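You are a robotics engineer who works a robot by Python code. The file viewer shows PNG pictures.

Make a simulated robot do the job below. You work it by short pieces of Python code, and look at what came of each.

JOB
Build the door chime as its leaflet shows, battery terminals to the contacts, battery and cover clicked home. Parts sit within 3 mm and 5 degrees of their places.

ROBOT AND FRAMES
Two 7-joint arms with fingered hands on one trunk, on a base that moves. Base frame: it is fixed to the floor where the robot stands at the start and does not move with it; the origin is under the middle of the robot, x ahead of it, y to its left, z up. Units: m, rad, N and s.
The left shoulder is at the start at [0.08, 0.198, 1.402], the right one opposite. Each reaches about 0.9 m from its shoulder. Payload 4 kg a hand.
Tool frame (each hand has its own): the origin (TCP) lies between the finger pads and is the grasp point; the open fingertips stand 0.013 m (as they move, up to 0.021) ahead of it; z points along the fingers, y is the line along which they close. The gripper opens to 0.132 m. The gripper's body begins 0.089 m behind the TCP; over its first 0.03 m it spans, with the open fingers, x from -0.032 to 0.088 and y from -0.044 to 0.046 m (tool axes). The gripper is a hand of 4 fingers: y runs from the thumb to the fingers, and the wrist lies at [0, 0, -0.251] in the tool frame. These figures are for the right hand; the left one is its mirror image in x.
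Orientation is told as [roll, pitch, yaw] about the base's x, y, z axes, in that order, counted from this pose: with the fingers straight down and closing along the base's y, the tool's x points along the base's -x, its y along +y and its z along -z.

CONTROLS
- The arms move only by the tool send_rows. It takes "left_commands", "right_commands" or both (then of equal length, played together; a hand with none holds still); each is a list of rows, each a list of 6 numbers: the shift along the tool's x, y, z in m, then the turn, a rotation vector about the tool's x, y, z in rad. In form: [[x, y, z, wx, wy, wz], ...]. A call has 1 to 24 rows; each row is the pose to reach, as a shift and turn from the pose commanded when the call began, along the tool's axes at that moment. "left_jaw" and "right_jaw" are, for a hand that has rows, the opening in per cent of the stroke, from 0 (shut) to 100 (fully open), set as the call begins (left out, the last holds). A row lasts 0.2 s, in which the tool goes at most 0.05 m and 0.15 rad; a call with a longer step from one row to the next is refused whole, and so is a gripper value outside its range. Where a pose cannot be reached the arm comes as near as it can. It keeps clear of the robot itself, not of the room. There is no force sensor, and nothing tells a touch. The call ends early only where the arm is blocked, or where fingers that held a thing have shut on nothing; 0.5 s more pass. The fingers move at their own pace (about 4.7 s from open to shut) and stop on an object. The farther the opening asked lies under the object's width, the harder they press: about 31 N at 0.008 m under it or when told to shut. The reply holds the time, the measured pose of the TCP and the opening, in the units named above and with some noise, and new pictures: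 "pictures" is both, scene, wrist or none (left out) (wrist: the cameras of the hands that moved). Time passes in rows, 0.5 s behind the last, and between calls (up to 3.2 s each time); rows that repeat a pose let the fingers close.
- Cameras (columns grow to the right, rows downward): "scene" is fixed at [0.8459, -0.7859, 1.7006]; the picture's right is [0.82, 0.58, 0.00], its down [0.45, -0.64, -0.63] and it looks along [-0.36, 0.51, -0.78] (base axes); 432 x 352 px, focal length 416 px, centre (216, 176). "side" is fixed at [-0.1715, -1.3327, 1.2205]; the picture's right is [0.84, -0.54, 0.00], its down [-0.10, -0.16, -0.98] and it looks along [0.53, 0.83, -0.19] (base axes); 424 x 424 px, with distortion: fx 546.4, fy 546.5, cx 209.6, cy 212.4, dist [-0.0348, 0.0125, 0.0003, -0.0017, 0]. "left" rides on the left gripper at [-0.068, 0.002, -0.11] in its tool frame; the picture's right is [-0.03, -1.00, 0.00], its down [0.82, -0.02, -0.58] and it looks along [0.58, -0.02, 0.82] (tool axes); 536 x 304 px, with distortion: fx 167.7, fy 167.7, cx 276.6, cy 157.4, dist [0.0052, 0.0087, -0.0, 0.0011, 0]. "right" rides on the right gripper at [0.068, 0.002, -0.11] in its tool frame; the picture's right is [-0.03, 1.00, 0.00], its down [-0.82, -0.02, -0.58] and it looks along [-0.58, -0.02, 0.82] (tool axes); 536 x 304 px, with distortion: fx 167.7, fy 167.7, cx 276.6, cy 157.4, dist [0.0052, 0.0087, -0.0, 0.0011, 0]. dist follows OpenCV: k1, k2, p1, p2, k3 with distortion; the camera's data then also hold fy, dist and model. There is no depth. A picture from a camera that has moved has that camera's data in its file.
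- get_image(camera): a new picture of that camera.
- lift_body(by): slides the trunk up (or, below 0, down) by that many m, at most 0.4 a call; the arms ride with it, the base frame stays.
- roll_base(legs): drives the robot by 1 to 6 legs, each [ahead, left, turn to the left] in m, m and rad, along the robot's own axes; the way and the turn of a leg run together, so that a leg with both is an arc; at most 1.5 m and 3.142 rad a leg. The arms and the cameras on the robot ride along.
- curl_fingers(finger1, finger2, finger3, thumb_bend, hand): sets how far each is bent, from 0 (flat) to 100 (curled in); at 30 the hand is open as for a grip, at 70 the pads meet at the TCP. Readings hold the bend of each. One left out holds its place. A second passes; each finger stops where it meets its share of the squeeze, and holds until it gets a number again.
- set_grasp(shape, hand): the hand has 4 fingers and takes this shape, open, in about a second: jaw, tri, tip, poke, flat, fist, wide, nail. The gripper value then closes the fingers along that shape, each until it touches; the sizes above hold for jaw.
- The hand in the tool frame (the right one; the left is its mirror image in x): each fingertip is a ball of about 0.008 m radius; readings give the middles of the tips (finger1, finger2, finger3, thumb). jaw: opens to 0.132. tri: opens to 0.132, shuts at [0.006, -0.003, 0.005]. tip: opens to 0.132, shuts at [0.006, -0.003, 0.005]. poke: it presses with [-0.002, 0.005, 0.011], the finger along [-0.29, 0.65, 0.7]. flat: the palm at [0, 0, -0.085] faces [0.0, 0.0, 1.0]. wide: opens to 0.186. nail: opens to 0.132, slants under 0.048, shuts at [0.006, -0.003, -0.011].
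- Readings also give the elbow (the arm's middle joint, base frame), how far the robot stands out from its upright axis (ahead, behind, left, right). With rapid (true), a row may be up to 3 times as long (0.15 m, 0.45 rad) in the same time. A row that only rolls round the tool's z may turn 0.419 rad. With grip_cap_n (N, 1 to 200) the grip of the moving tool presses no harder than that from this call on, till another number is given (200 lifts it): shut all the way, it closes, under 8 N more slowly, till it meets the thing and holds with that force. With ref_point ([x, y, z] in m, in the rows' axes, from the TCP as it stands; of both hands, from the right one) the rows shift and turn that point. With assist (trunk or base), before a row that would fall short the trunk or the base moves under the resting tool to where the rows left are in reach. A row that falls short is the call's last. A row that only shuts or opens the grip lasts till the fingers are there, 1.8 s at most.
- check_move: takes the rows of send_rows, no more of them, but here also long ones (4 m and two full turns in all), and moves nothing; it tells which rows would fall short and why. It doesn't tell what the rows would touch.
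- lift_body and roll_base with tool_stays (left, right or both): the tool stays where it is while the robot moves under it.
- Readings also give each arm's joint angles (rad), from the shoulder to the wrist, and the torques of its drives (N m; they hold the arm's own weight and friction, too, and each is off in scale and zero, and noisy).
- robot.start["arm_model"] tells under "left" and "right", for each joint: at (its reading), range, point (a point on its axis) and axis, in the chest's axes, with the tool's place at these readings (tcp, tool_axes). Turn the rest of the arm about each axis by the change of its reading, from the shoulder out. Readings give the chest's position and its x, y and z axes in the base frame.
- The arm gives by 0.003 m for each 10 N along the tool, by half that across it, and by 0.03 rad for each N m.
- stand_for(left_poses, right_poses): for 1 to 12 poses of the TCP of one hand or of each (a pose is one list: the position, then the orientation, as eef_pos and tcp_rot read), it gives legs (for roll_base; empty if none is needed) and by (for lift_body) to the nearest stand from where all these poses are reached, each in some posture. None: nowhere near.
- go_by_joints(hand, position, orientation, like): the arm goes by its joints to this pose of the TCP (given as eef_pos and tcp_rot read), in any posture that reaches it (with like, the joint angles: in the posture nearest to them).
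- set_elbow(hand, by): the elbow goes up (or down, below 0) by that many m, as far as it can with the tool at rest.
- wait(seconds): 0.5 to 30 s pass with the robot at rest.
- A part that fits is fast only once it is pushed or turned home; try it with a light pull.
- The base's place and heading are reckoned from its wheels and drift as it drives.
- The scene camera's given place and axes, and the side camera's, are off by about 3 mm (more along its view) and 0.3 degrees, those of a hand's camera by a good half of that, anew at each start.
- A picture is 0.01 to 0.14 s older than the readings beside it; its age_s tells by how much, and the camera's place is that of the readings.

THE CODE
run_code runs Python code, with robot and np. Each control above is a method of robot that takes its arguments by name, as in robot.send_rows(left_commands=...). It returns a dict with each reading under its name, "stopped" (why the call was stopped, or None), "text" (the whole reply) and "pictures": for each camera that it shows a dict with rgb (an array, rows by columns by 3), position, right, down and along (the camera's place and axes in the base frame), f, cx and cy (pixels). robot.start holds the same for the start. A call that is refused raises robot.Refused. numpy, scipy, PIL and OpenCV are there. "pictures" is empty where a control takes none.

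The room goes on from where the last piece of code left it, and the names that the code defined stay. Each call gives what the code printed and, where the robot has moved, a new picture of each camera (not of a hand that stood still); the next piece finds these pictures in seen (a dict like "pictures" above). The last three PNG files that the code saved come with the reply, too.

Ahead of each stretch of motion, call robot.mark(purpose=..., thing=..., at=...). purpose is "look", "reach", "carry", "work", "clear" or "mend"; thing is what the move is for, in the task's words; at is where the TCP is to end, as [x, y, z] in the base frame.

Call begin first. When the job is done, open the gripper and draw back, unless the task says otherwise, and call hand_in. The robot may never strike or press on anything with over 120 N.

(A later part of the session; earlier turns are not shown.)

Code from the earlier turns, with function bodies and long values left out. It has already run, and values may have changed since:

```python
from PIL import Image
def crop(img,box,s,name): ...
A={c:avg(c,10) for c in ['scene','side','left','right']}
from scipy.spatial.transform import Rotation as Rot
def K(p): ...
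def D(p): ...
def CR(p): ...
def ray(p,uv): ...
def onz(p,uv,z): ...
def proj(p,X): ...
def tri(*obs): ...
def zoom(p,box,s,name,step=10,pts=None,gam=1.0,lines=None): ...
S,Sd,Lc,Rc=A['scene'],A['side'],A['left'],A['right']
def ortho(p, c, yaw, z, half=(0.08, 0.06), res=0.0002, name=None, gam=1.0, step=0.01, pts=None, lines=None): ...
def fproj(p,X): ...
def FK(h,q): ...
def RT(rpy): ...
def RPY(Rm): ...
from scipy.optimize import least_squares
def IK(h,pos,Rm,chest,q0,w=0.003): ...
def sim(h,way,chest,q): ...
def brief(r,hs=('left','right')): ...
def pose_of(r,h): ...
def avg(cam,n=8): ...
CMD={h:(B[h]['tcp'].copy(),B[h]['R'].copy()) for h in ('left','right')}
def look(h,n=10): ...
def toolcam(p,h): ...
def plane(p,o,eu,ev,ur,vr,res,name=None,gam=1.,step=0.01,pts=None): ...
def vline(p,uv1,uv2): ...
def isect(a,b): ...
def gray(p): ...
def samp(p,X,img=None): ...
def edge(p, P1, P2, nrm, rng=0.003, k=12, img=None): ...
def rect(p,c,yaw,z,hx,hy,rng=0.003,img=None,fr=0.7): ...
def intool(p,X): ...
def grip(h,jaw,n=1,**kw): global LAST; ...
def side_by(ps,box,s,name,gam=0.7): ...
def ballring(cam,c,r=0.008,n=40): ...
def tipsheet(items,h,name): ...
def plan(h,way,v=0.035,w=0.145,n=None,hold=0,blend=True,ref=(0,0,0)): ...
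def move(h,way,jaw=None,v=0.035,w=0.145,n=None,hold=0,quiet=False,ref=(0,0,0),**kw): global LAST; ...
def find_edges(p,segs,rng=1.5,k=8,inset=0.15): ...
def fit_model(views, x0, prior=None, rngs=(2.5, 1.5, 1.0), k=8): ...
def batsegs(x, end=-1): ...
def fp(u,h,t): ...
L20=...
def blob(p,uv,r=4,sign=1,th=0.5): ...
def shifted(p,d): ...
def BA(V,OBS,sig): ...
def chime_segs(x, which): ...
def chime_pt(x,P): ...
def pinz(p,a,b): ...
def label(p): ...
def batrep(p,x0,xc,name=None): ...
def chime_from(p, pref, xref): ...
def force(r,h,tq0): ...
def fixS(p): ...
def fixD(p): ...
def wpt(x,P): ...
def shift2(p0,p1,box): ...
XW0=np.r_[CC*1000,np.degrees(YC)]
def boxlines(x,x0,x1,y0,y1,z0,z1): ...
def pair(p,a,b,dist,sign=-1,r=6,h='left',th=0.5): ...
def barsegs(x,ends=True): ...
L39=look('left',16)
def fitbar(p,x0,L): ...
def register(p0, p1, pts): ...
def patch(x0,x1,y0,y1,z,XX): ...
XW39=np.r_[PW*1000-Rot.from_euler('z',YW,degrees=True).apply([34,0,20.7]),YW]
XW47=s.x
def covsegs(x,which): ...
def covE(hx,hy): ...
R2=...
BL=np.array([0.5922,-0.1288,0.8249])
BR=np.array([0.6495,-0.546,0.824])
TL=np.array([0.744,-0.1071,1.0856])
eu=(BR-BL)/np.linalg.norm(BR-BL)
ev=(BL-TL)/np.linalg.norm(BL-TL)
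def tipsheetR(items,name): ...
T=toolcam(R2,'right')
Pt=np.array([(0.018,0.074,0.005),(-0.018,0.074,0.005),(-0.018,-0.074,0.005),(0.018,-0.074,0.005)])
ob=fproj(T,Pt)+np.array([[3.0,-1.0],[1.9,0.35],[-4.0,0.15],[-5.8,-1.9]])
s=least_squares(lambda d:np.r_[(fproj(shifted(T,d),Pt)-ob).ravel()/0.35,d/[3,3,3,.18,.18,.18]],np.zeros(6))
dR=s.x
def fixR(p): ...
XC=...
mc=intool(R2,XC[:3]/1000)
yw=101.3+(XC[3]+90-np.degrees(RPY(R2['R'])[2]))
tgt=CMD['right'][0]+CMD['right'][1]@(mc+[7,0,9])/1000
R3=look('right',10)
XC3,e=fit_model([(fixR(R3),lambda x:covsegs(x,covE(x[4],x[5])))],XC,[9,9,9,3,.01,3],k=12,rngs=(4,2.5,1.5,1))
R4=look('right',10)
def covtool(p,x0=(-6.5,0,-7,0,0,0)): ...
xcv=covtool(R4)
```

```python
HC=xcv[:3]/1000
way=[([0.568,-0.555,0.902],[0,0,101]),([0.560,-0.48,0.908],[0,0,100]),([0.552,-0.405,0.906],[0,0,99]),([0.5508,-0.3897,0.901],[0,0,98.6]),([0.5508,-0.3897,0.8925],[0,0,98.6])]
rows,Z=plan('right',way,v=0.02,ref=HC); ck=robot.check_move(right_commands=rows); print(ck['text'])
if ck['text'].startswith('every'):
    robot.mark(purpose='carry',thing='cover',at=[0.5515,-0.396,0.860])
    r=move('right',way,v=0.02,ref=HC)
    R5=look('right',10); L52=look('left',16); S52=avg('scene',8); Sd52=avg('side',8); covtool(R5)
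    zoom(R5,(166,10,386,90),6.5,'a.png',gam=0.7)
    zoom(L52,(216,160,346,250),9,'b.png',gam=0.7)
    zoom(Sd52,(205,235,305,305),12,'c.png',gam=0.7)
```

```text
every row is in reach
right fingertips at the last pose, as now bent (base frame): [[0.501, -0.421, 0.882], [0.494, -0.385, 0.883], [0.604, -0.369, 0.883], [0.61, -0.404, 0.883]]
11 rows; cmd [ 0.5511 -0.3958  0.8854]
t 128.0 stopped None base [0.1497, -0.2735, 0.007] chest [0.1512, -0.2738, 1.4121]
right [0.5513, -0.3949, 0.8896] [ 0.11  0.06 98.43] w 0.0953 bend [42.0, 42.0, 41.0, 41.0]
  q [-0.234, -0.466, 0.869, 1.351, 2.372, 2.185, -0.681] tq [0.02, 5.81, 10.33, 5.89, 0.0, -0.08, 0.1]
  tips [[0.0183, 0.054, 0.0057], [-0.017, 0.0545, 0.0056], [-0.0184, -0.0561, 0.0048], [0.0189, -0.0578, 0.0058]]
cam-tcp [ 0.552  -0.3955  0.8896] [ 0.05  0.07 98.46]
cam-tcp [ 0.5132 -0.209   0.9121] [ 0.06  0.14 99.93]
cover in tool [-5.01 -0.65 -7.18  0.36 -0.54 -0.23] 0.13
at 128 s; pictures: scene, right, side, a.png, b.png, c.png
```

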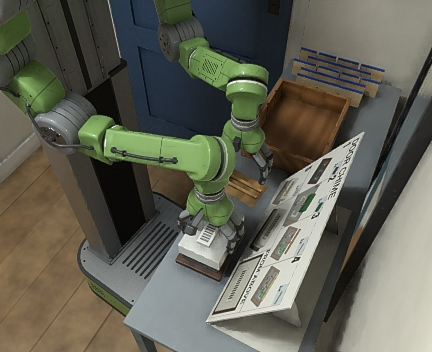

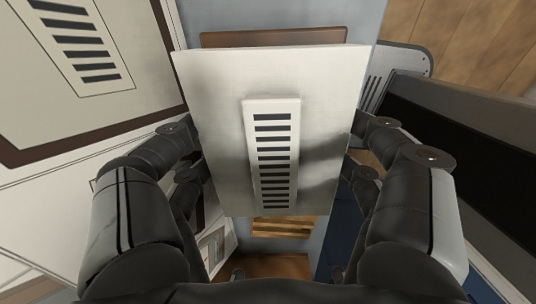

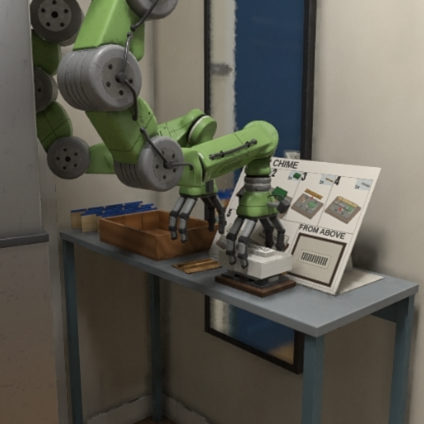

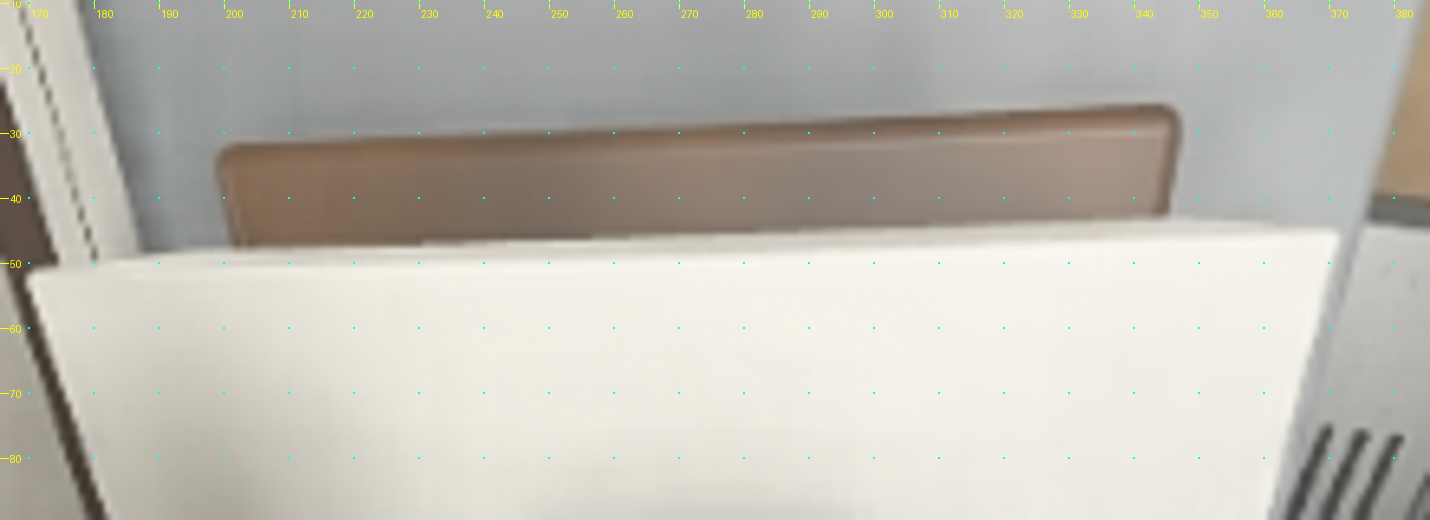

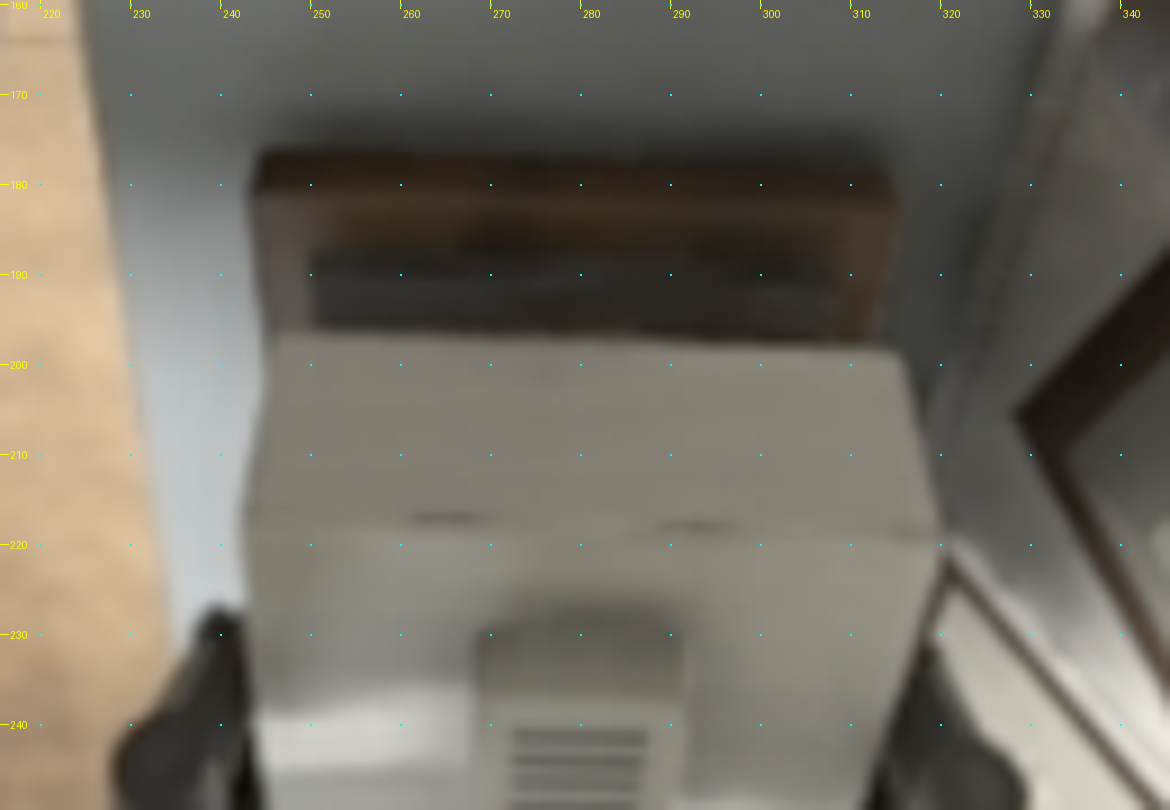

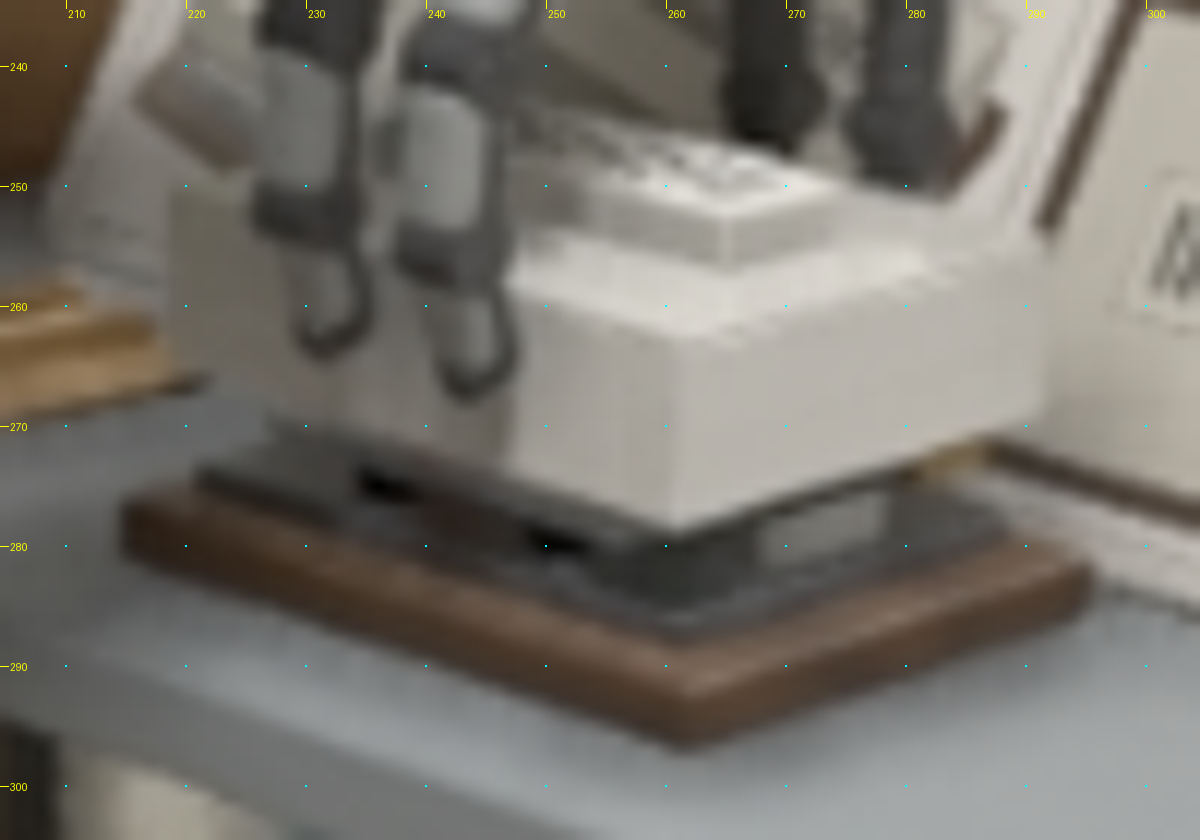

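```python
x,e=fit_model([(L39,lambda x:covsegs(XW39,[((-25,x[0],-6.5),(35,x[0],-6.5)),((-25,x[1],-6.5),(35,x[1],-6.5)),((-25,x[2],1),(35,x[2],1)),((-25,x[3],1),(35,x[3],1))]))],[74,-74,62,-62],k=12); print('wood/plate ends',x.round(2),e); HYW=(x[0]-x[1])/2
x,e=fit_model([(L20,lambda x:covsegs(XW0,[((x[0],-30,-6.5),(x[0],25,-6.5)),((x[1],-30,-6.5),(x[1],25,-6.5)),((x[2],-30,1),(x[2],25,1)),((x[3],-30,1),(x[3],25,1))]))],[56,-56,45,-45],k=12); print('wood/plate sides',x.round(2),e); HXW=(x[0]-x[1])/2
def rel(pR,pL=None,y1=-65):
    xv=covtool(pR); Rv=pR['R']@Rot.from_rotvec(np.radians(xv[3:6])).as_matrix(); cb=pR['tcp']+pR['R']@xv[:3]/1000+Rv@np.array([0,0,0.034]); yc=np.degrees(RPY(Rv)[2])-90
    xw,e=fit_model([(fixR(pR),lambda x:covsegs(x,[((-52,-HYW,-6.5),(0,-HYW,-6.5)),((0,-HYW,-6.5),(52,-HYW,-6.5)),((HXW,-72,-6.5),(HXW,y1,-6.5)),((-HXW,-72,-6.5),(-HXW,y1,-6.5))]))],[551,-389.7,841.5,8.8],[5,5,3,2],k=12,rngs=(4,2.5,1.5,1))
    d=(wpt(xw,(0,0,0))-cb)*1000; print('right: chime',xw.round(2),round(e,2),'cover rim',(cb*1000).round(2),round(yc,2),'tilt',np.degrees(RPY(Rv)[:2]).round(2),' need',d.round(2),round(xw[3]-yc,2))
    if pL is not None:
        xl,e=fit_model([(pL,lambda x:covsegs(x,[((-52,HYW,-17.5),(52,HYW,-17.5)),((HXW,72,-6.5),(HXW,55,-6.5)),((-HXW,72,-6.5),(-HXW,55,-6.5))]))],XW47,[5,5,.3,.1],k=12,rngs=(3,1.5,1))
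        xcl,e2=fit_model([(pL,lambda x:covsegs(x,[((-48,67.2,0),(48,67.2,0)),((50,67.2,2),(50,67.2,30)),((-50,67.2,2),(-50,67.2,30))]))],np.r_[cb*1000,yc+0.2],[5,5,.5,.1],k=12,rngs=(3,1.5,1))
        print('left: far end lateral need',round(float(((wpt(xl,(0,67.2,0))-wpt(xcl,(0,67.2,0)))*1000)@np.array([np.cos(0.157),np.sin(0.157),0])),2),xl.round(1),xcl.round(1),round(e,2),round(e2,2))
    return d,xw[3]-yc,xv
d,dy,xv=rel(R5,L52)
```

```text
wood/plate ends [ 75.21 -73.42  63.43 -62.06] 0.1290183674067208
wood/plate sides [ 56.21 -56.86  45.98 -45.37] 0.12702867726641143
cover in tool [-5.01 -0.65 -7.18  0.36 -0.54 -0.23] 0.13
right: chime [ 551.52 -392.13  842.97    8.95] 0.1 cover rim [ 552.05 -390.14  862.79] 8.69 tilt [-0.31 -0.46]  need [ -0.53  -1.99 -19.82] 0.26
left: far end lateral need -1.39 [ 551.1 -389.4  841.1    9.1] [ 552.4 -390.   861.6    8.9] 0.18 0.17
at 128 s; pictures: none, as the robot has not moved
```

```python
HR=np.array([-0.005,-0.00065,0.0268])
rim=CMD['right'][0]+CMD['right'][1]@HR+np.array([-0.0006,-0.0020,0]); eul=[0.25,0.4,98.6+0.35]
robot.mark(purpose='carry',thing='cover',at=[0.5505,-0.3978,0.858])
r=move('right',[(rim+[0,0,-0.003],eul),(rim+[0,0,-0.0145],eul)],v=0.0035,ref=HR); TQ2=np.array(r['right_joint torques'])
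R6=look('right',10); L53=look('left',16)
d,dy,xv=rel(R6,L53)
zoom(avg('side',8),(205,235,305,305),12,'c.png',gam=0.7)
```

```text
6 rows; cmd [ 0.5506 -0.3976  0.8709]
t 129.7 stopped None base [0.1497, -0.2735, 0.007] chest [0.151, -0.2737, 1.4121]
right [0.5519, -0.3972, 0.8729] [ 0.52  0.34 98.89] w 0.0953 bend [42.0, 42.0, 41.0, 41.0]
  q [-0.229, -0.445, 0.826, 1.33, 2.402, 2.133, -0.663] tq [-0.16, 5.75, 10.64, 6.27, -0.08, -0.08, 0.08]
  tips [[0.0183, 0.054, 0.0057], [-0.017, 0.0545, 0.0056], [-0.0177, -0.0564, 0.0058], [0.0175, -0.0559, 0.0051]]
cam-tcp [ 0.5499 -0.3977  0.872 ] [ 0.58  0.21 99.12]
cam-tcp [ 0.5131 -0.2089  0.9121] [ 0.05  0.15 99.93]
cover in tool [-5.04 -0.52 -6.97  0.65 -0.65 -0.16] 0.13
right: chime [ 549.98 -392.06  841.77    9.22] 0.11 cover rim [ 549.64 -392.36  844.98] 9.27 tilt [-0.07 -0.44]  need [ 0.34  0.3  -3.21] -0.05
left: far end lateral need 1.73 [ 551.4 -389.3  841.2    9.1] [ 550.3 -390.2  844.4    9.5] 0.15 0.14
at 130 s; pictures: scene, right, side, c.png
```

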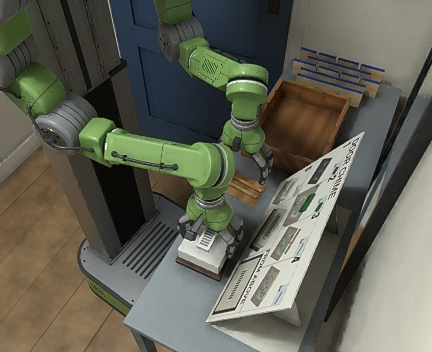

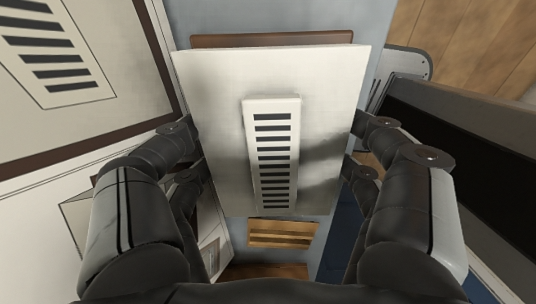

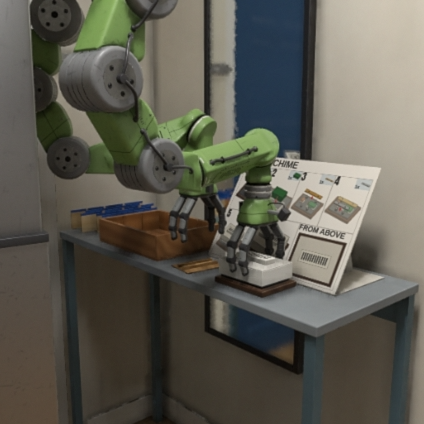

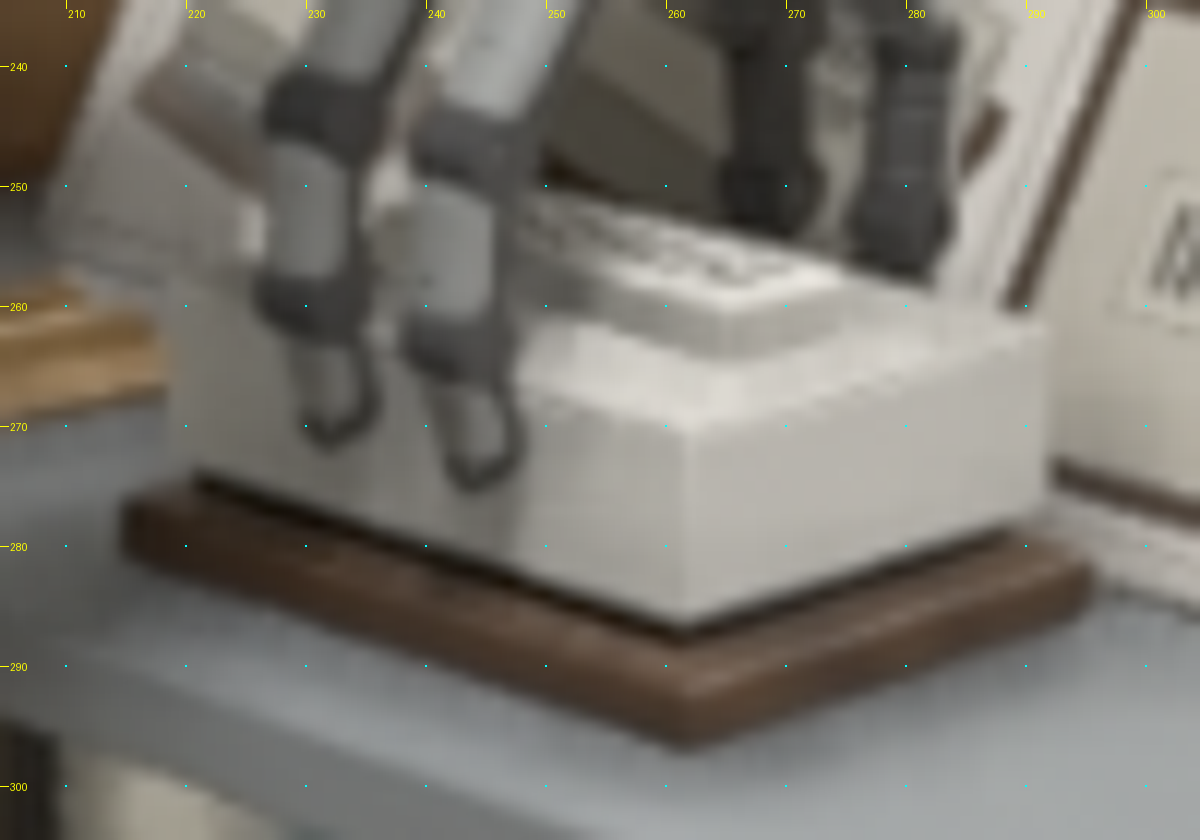

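```python
rim=rim+np.array([0.0006,0.0003,0]); eul=[0.25,0.55,98.7]
r=move('right',[(rim+[0,0,-0.015],eul),(rim+[0,0,-0.022],eul)],v=0.002,ref=HR); force(r,'right',TQ2)
R7=look('right',10); L54=look('left',16); Sd54=avg('side',8)
d,dy,xv=rel(R7,L54)
zoom(Sd54,(205,235,305,305),12,'c.png',gam=0.7)
zoom(L54,(216,160,346,230),9,'b.png',gam=0.7)
```

```text
5 rows; cmd [ 0.5512 -0.3973  0.8634]
t 131.2 stopped None base [0.1497, -0.2735, 0.007] chest [0.1506, -0.2736, 1.4121]
right [0.5525, -0.3957, 0.8657] [ 0.46  0.63 98.66] w 0.0963 bend [42.0, 41.0, 41.0, 41.0]
  q [-0.236, -0.429, 0.803, 1.321, 2.41, 2.103, -0.632] tq [0.22, 6.39, 10.06, 5.7, -0.03, -0.17, 0.06]
  tips [[0.0174, 0.0552, 0.0057], [-0.0174, 0.0552, 0.0062], [-0.0177, -0.0564, 0.0058], [0.0177, -0.0573, 0.0058]]
force on hand [-1.1 -0.2  2.4]
cam-tcp [ 0.5528 -0.3975  0.8653] [ 0.34  0.74 98.57]
cam-tcp [ 0.5131 -0.2089  0.9121] [ 0.05  0.15 99.92]
cover in tool [-5.18 -0.11 -7.04  0.63 -0.99 -0.32] 0.12
right: chime [ 553.85 -391.5   842.06    7.34] 0.17 cover rim [ 552.33 -392.05  838.3 ] 8.89 tilt [-0.29 -0.25]  need [1.53 0.56 3.75] -1.55
left: far end lateral need 0.81 [ 551.5 -389.3  841.2    9.1] [ 550.6 -388.7  838.4    9.1] 0.13 0.1
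at 131 s; pictures: scene, right, side, c.png, b.png
```

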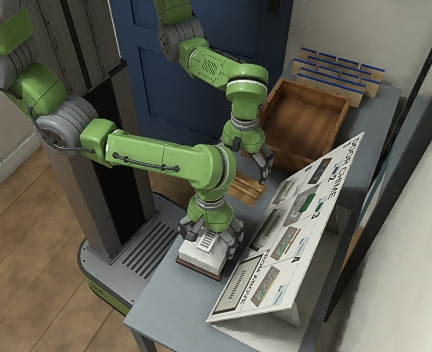

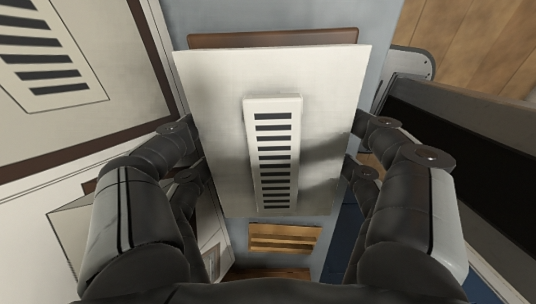

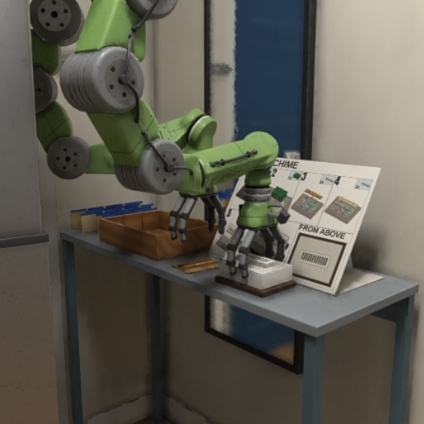

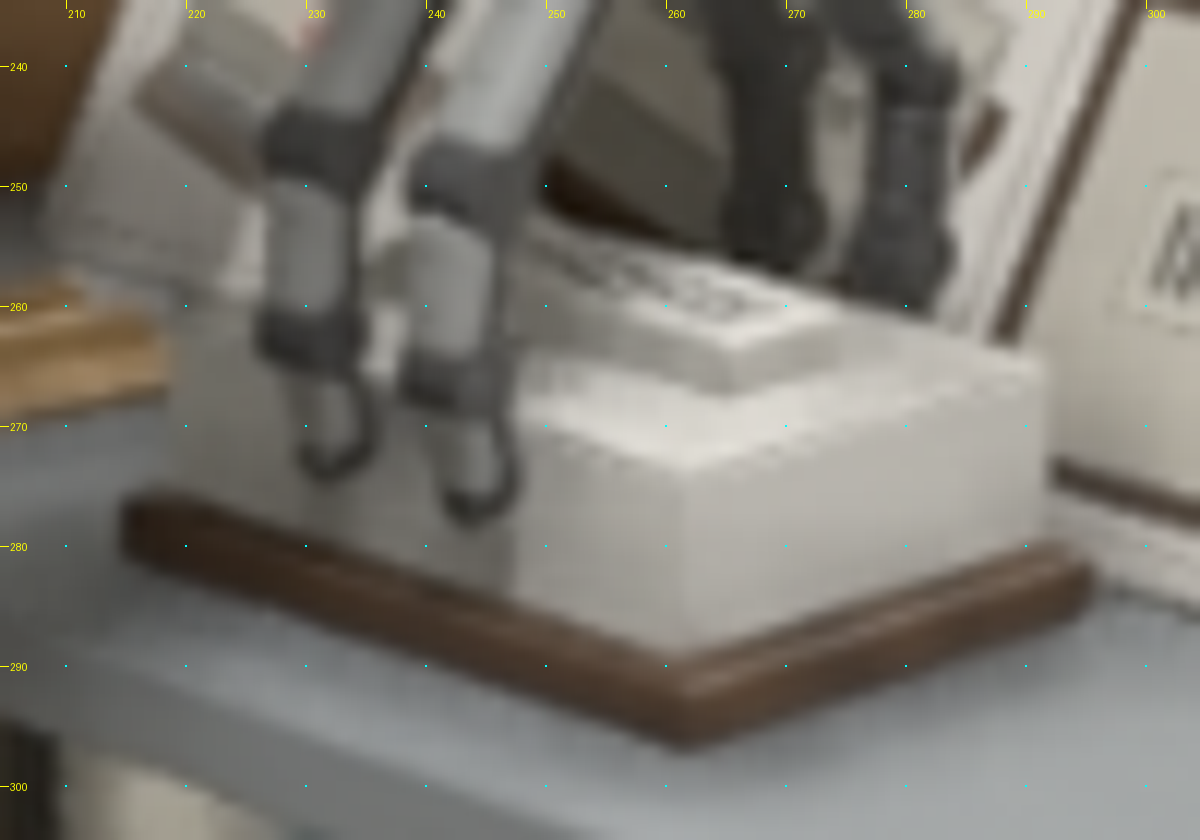

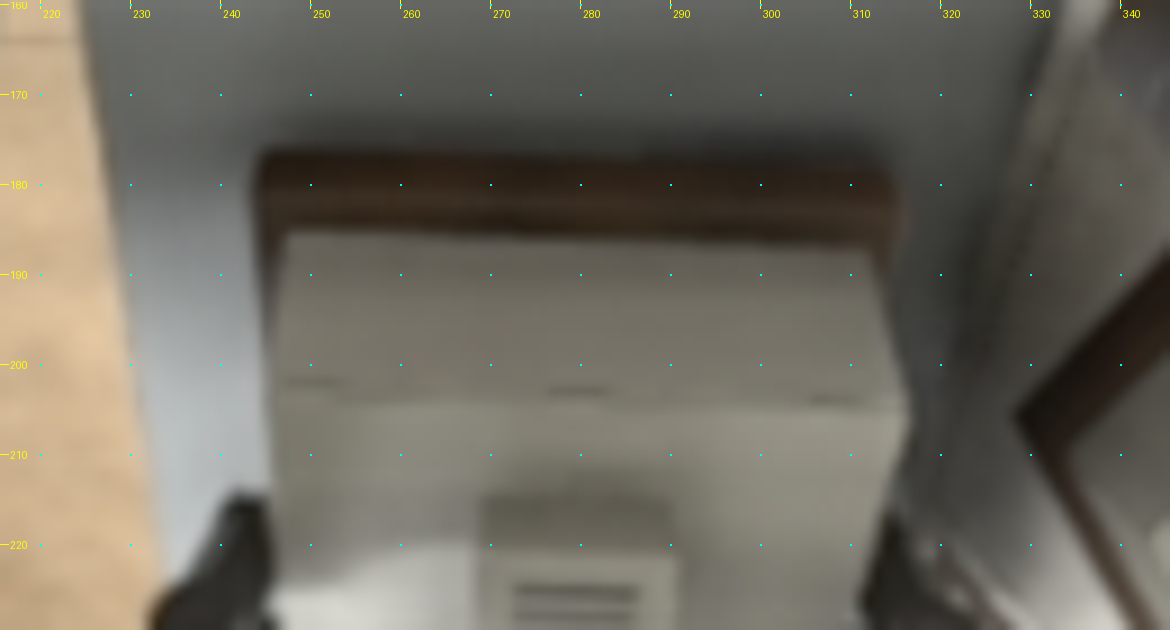

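```python
robot.mark(purpose='work',thing='cover',at=[0.5512,-0.3973,0.853])
r=grip('right',0.090,n=3,grip_cap_n=31)
r=move('right',[(rim+[0,0,-0.033],eul)],v=0.002,ref=HR); force(r,'right',TQ2)
R8=look('right',10); L55=look('left',16); Sd55=avg('side',8); covtool(R8)
print('cover corner',shift2(Sd54,Sd55,(254,262,272,282)),'rim',shift2(Sd54,Sd55,(252,283,272,291)),'wood',shift2(Sd54,Sd55,(254,292,270,302)))
side_by([Sd54,Sd55],(240,255,300,302),12,'c.png',gam=0.7)
side_by([L54,L55],(236,168,326,215),8,'b.png',gam=0.6)
```

```text
t 132.3 stopped None base [0.1497, -0.2735, 0.007] chest [0.1508, -0.2737, 1.4121]
right [0.5527, -0.3957, 0.8656] [ 0.46  0.63 98.66] w 0.0933 bend [42.0, 42.0, 42.0, 42.0]
  q [-0.236, -0.429, 0.803, 1.321, 2.41, 2.103, -0.632] tq [-0.04, 6.45, 10.38, 5.69, -0.03, -0.17, 0.04]
  tips [[0.0183, 0.0539, 0.0059], [-0.0174, 0.0552, 0.0062], [-0.0183, -0.0555, 0.006], [0.0182, -0.0549, 0.0044]]
7 rows; cmd [ 0.5512 -0.3973  0.8524]
t 133.9 stopped None base [0.1497, -0.2735, 0.007] chest [0.1487, -0.2742, 1.4111]
right [0.5524, -0.3963, 0.8636] [ 0.17  0.69 98.49] w 0.0933 bend [42.0, 42.0, 42.0, 42.0]
  q [-0.234, -0.422, 0.791, 1.319, 2.421, 2.086, -0.623] tq [-0.23, 0.91, 3.31, 1.07, 0.44, -0.4, 0.15]
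  tips [[0.0177, 0.0551, 0.0046], [-0.018, 0.0551, 0.0044], [-0.0181, -0.0544, 0.0049], [0.0182, -0.0549, 0.0044]]
force on hand [-2.9 -2.1 20.3]
cam-tcp [ 0.5517 -0.3974  0.8627] [ 0.09  0.65 98.56]
cam-tcp [ 0.5118 -0.2098  0.9137] [ 0.04  0.19 99.95]
cover in tool [-5.1   0.59 -8.37  0.66 -1.11 -0.26] 0.11
cover corner (array([-0.25,  0.56]), 0.98) rim (array([-0.11,  0.71]), 0.98) wood (array([-0.07,  0.01]), 1.0)
at 134 s; pictures: scene, side, c.png, b.png
```

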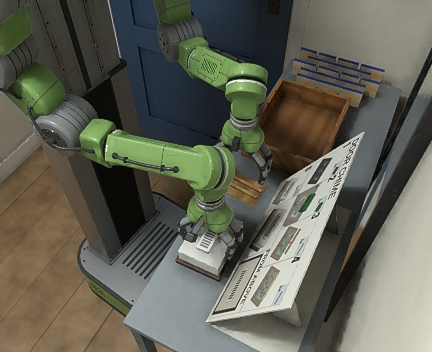

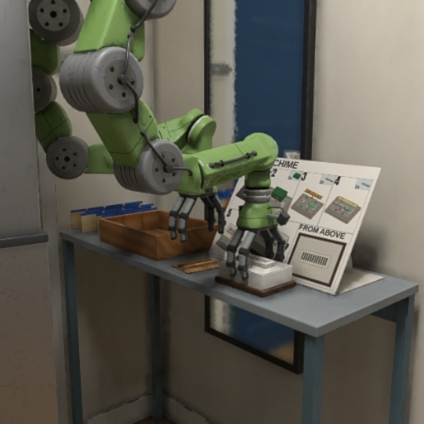

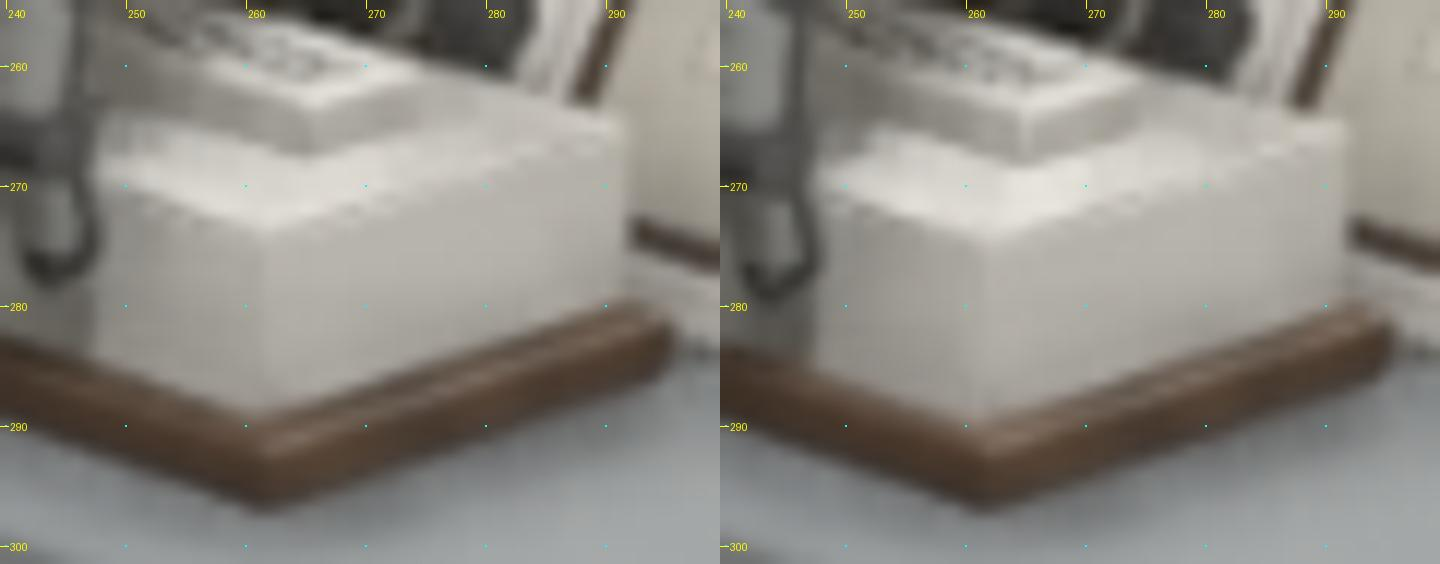

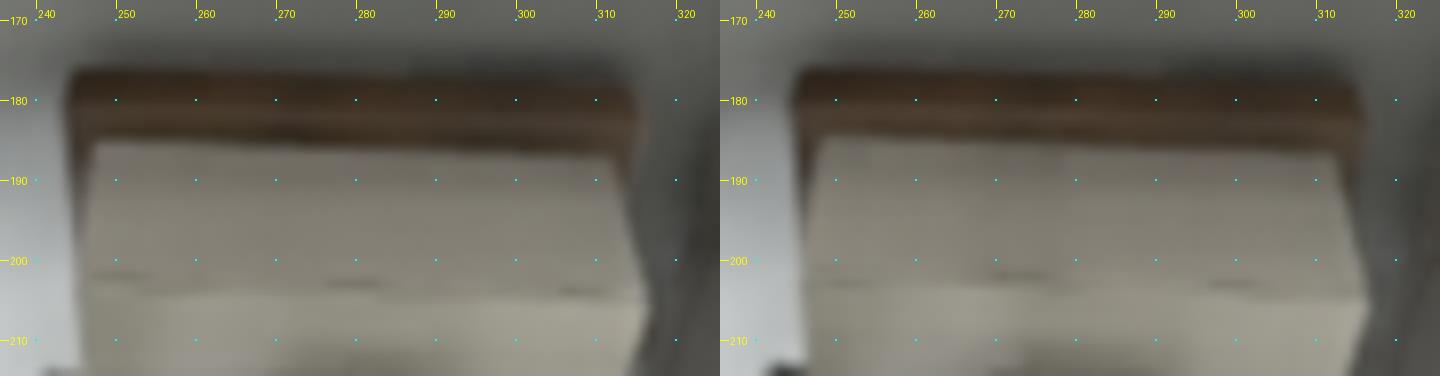

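```python
robot.mark(purpose='work',thing='cover',at=[0.5512,-0.3973,0.8674])
r=move('right',[(rim+[0,0,-0.018],[0.15,0.6,98.7])],v=0.004,ref=HR); force(r,'right',TQ2)
R9=look('right',10); L56=look('left',16); Sd56=avg('side',8); covtool(R9)
print('cover corner',shift2(Sd55,Sd56,(254,262,272,282)),'rim',shift2(Sd55,Sd56,(252,283,272,291)),'wood',shift2(Sd55,Sd56,(254,292,270,302)),'far wood',shift2(Sd55,Sd56,(210,277,224,286)))
side_by([Sd55,Sd56],(208,255,300,305),8,'c.png',gam=0.7)
side_by([L55,L56],(236,168,326,215),8,'b.png',gam=0.6)
```

```text
5 rows; cmd [ 0.5511 -0.3973  0.8674]
t 135.3 stopped None base [0.1498, -0.2734, 0.007] chest [0.1515, -0.2743, 1.4132]
right [0.5516, -0.3949, 0.8679] [ 0.46  0.63 98.49] w 0.0938 bend [42.0, 42.0, 42.0, 42.0]
  q [-0.237, -0.44, 0.81, 1.332, 2.403, 2.115, -0.637] tq [-0.39, 8.85, 13.02, 7.77, -0.15, -0.03, 0.02]
  tips [[0.0183, 0.0548, 0.0054], [-0.018, 0.0551, 0.0044], [-0.0178, -0.0551, 0.0057], [0.0182, -0.0549, 0.0044]]
force on hand [-0.6 -0.3 -5.1]
cam-tcp [ 0.5496 -0.3986  0.8658] [ 0.51  0.75 98.63]
cam-tcp [ 0.5139 -0.2092  0.9131] [ 0.08  0.06 99.96]
cover in tool [-5.08  0.1  -6.9   0.55 -0.65 -0.19] 0.12
cover corner (array([-0.16, -1.45]), 0.97) rim (array([-0.21, -1.59]), 0.99) wood (array([-0.48,  0.37]), 0.97) far wood (array([-0.11, -0.41]), 0.96)
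at 135 s; pictures: scene, right, side, c.png, b.png
```

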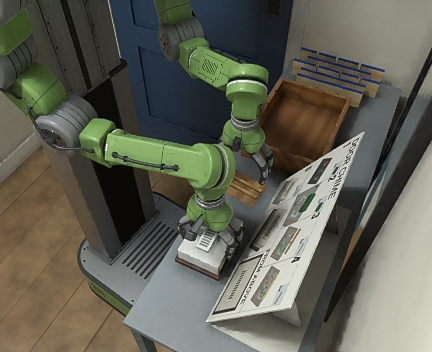

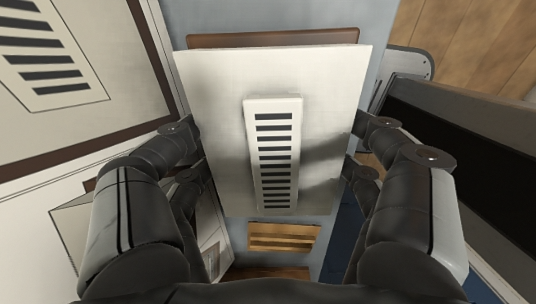

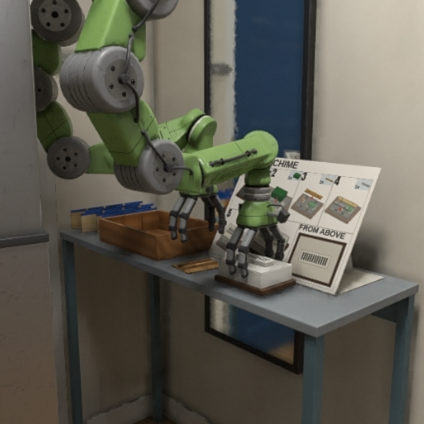

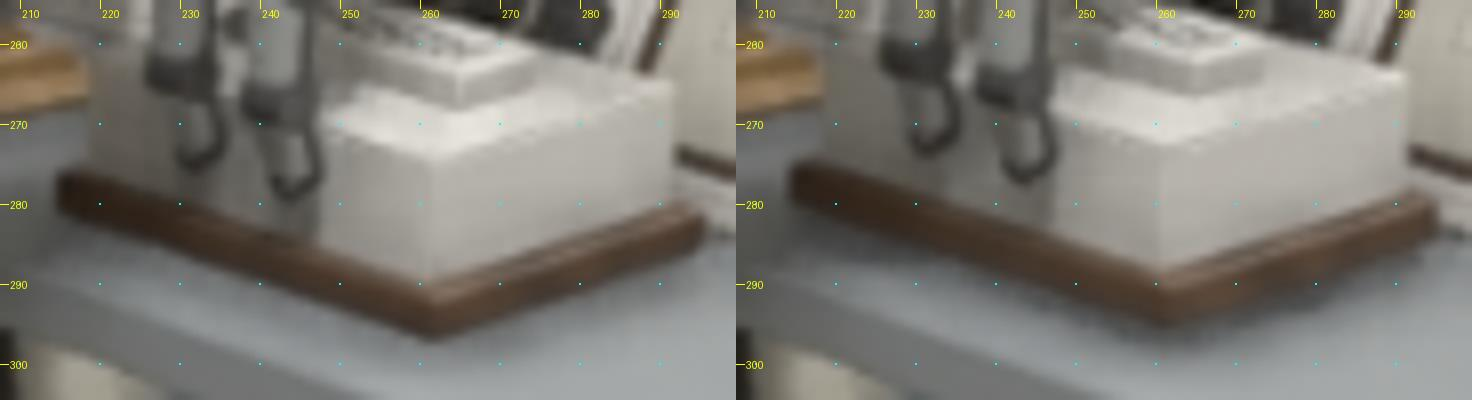

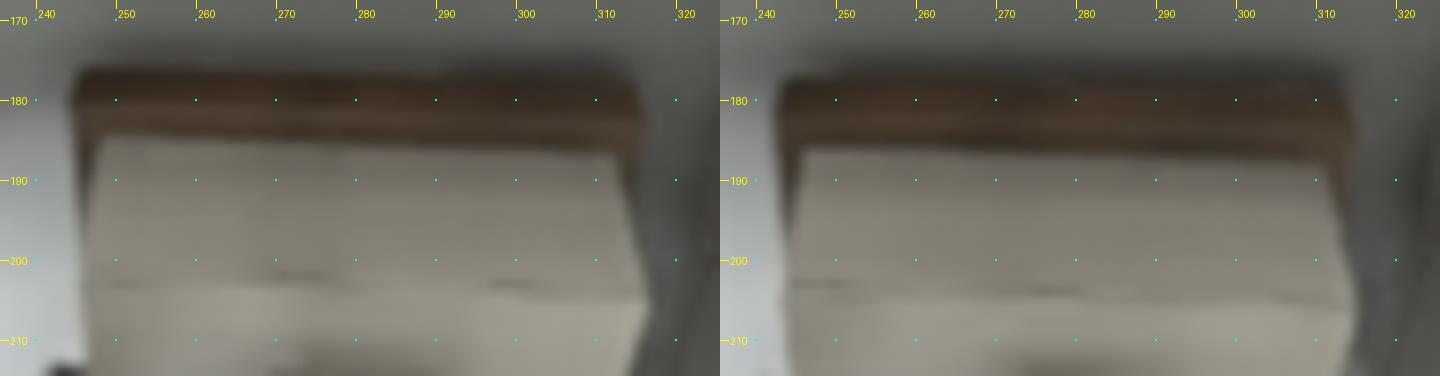

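```python
robot.mark(purpose='work',thing='cover',at=[0.5511,-0.3973,0.8615])
r=move('right',[(rim+[0,0,-0.0240],[0.15,0.6,98.7])],v=0.002,ref=HR); force(r,'right',TQ2)
robot.mark(purpose='clear',thing='cover',at=[0.50,-0.52,0.975])
r=grip('right',0.122,n=5)
if min(abs(t[1]) for t in r['right_fingertips'])>0.063:
    r=move('right',[([0.549,-0.399,0.915],[0,0,98.7]),([0.50,-0.52,0.975],[0,0,90])],v=0.028,jaw=0.132)
Sd57=avg('side',8); S57=avg('scene',8); L57=look('left',12)
side_by([S,S57],(110,40,410,352),2.5,'a.png',gam=0.9)
zoom(Sd57,(205,240,305,305),12,'b.png',gam=0.7)
zoom(L57,(216,160,346,265),8,'c.png',gam=0.7)
```

```text
5 rows; cmd [ 0.5511 -0.3973  0.8614]
t 136.6 stopped None base [0.1497, -0.2735, 0.007] chest [0.1514, -0.2738, 1.4134]
right [0.5517, -0.3963, 0.8645] [ 0.23  0.74 98.66] w 0.0938 bend [42.0, 42.0, 41.0, 42.0]
  q [-0.236, -0.435, 0.798, 1.33, 2.416, 2.094, -0.627] tq [0.03, 4.52, 9.3, 5.43, -0.06, 0.26, 0.08]
  tips [[0.0184, 0.0536, 0.0061], [-0.018, 0.0551, 0.0044], [-0.0186, -0.0556, 0.0051], [0.0182, -0.0549, 0.0044]]
force on hand [1.9 0.5 1.2]
t 138.9 stopped None base [0.1497, -0.2735, 0.007] chest [0.1501, -0.2749, 1.4125]
right [0.5496, -0.3962, 0.8625] [ 0.23  0.74 98.66] w 0.1222 bend [33.0, 33.0, 33.0, 33.0]
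  q [-0.237, -0.433, 0.792, 1.33, 2.419, 2.089, -0.623] tq [-0.15, 5.18, 10.02, 5.93, -0.05, -0.11, 0.07]
  tips [[0.0176, 0.0692, 0.0053], [-0.0183, 0.0691, 0.0045], [-0.0185, -0.0692, 0.0051], [0.0178, -0.0689, 0.005]]
STOPPED stopped in row 9 (right hand): the arm was blocked (arm near the robot's body); the commanded pose is now the measured one
9 rows; cmd [ 0.5   -0.52   0.975]
t 141.6 stopped stopped in row 9 (right hand): the arm was blocked (arm near the robot's body); the commanded pose is now the measured one base [0.1497, -0.2735, 0.007] chest [0.1516, -0.2742, 1.4091]
right [0.5132, -0.4889, 0.9749] [-0.06 -0.17 92.02] w 0.1315 bend [30.0, 30.0, 30.0, 30.0]
  q [0.068, -0.742, 1.154, 1.543, 2.117, 2.557, -1.131] tq [-0.36, 3.6, 10.2, 5.36, -0.05, -0.08, 0.06]
  tips [[0.0183, 0.0751, 0.0054], [-0.0182, 0.0747, 0.0053], [-0.0183, -0.0738, 0.0045], [0.0181, -0.0746, 0.005]]
cam-tcp [ 0.5141 -0.209   0.9127] [ 0.1   0.07 99.96]
at 142 s; pictures: scene, right, side, a.png, b.png, c.png
```

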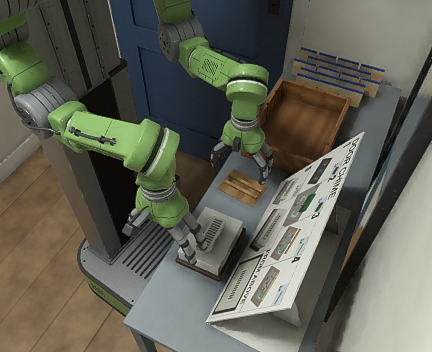

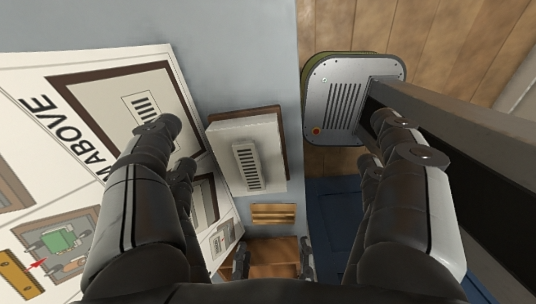

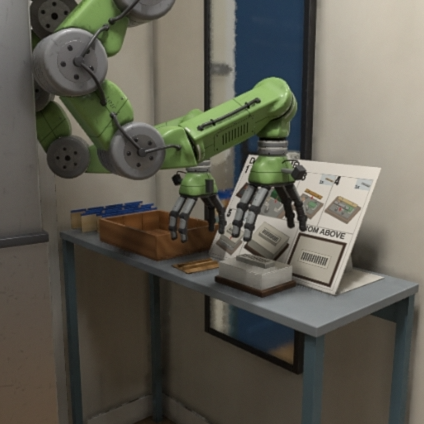

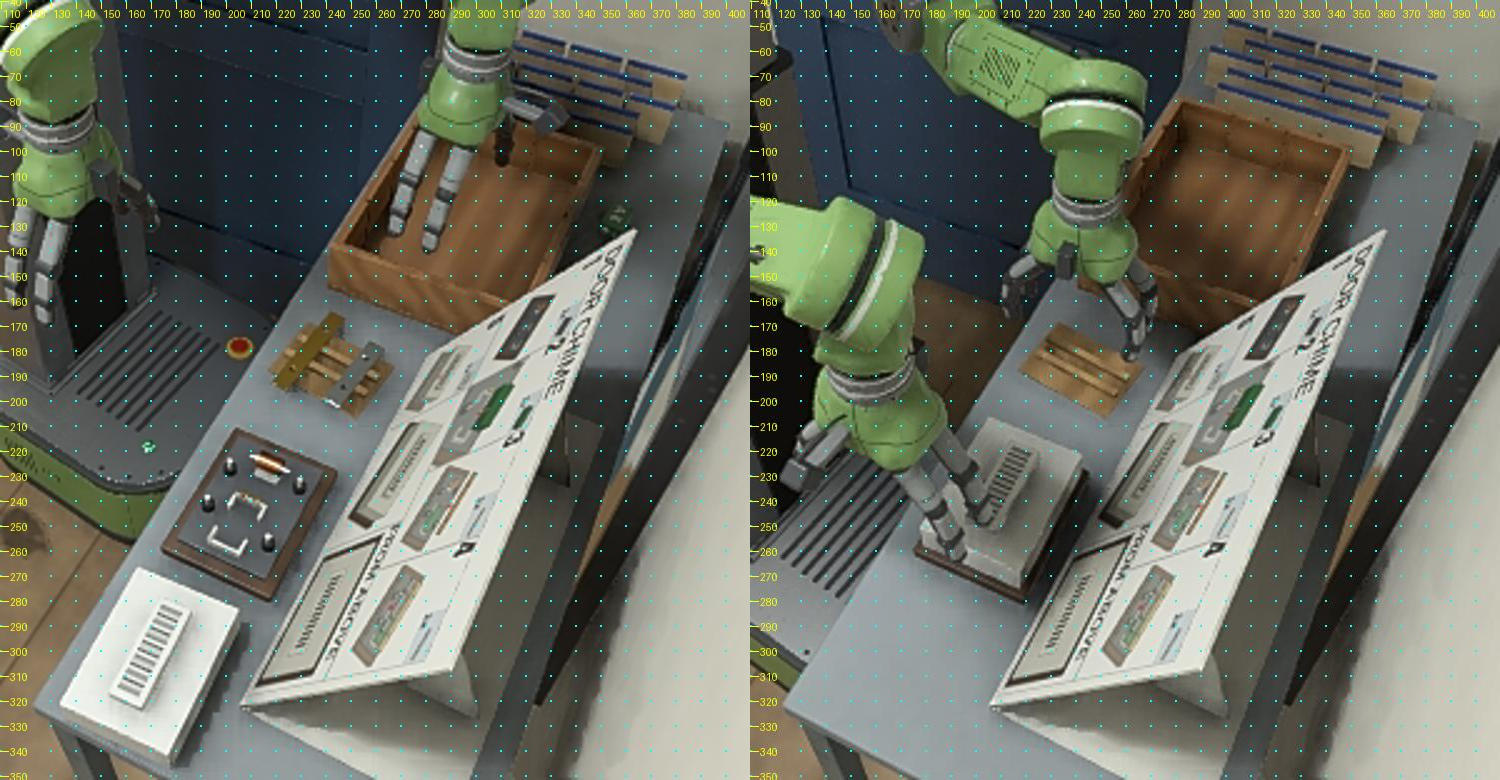

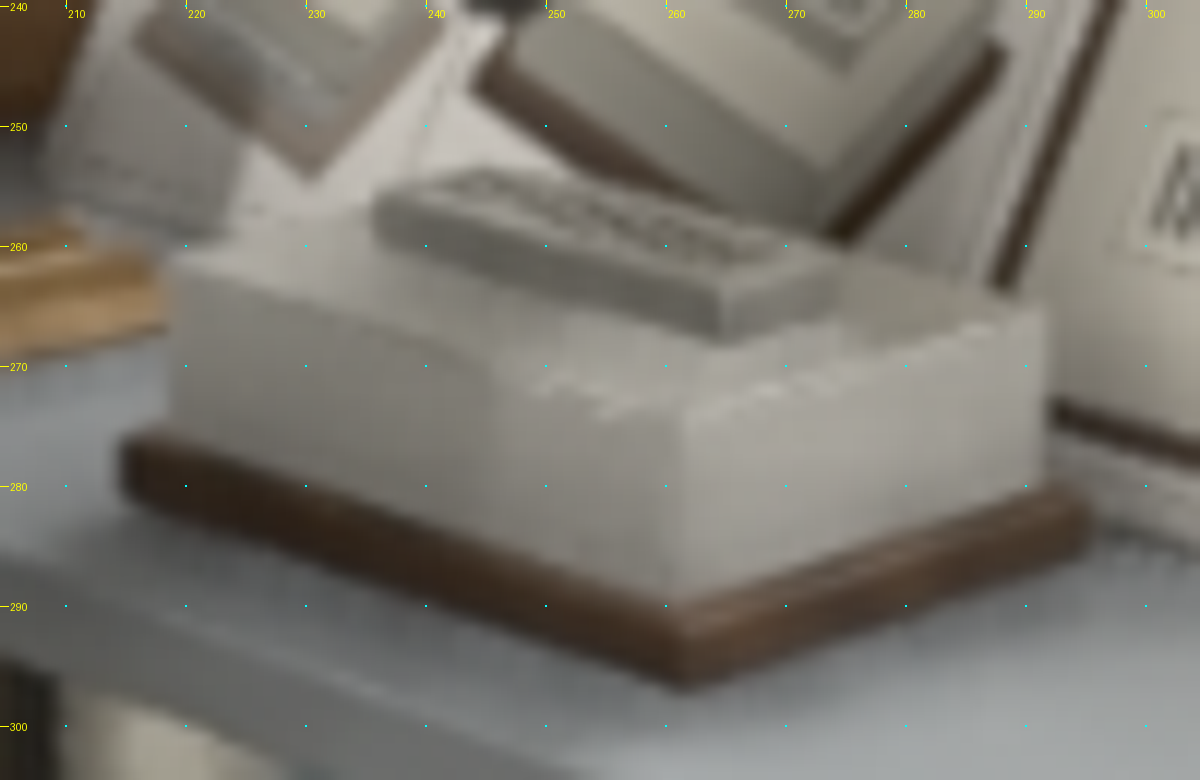

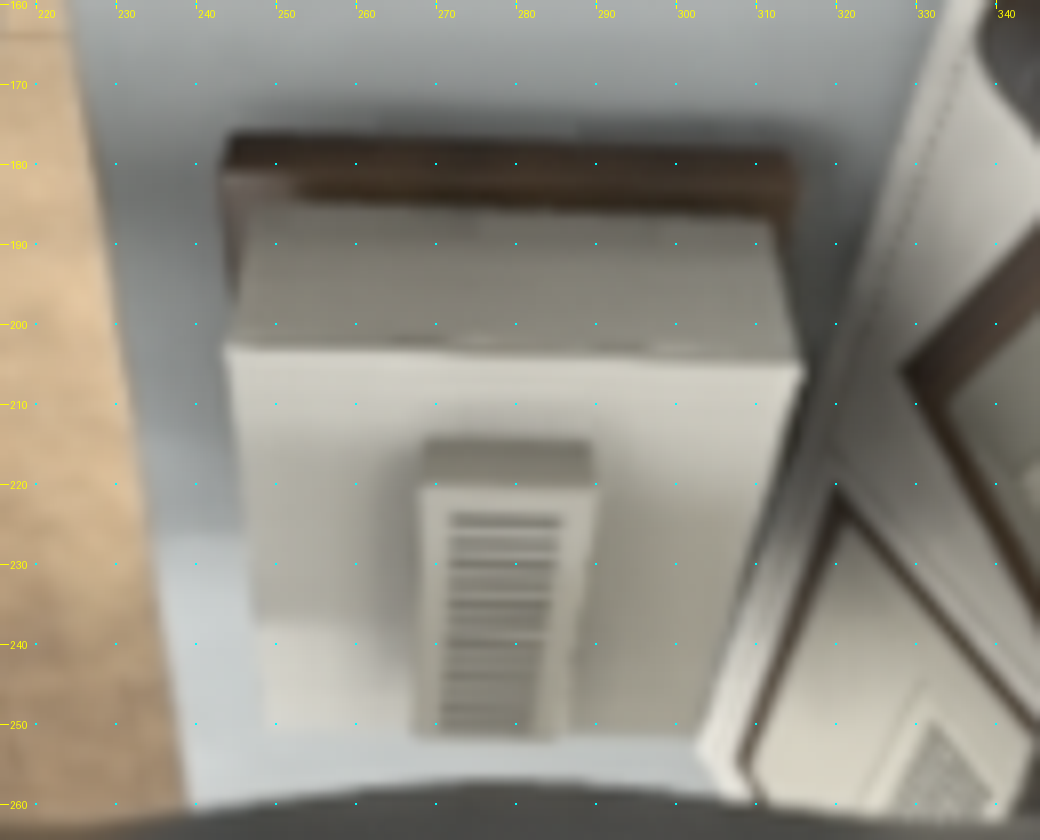

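Request:
hand_in()

```text
Handed in.
```

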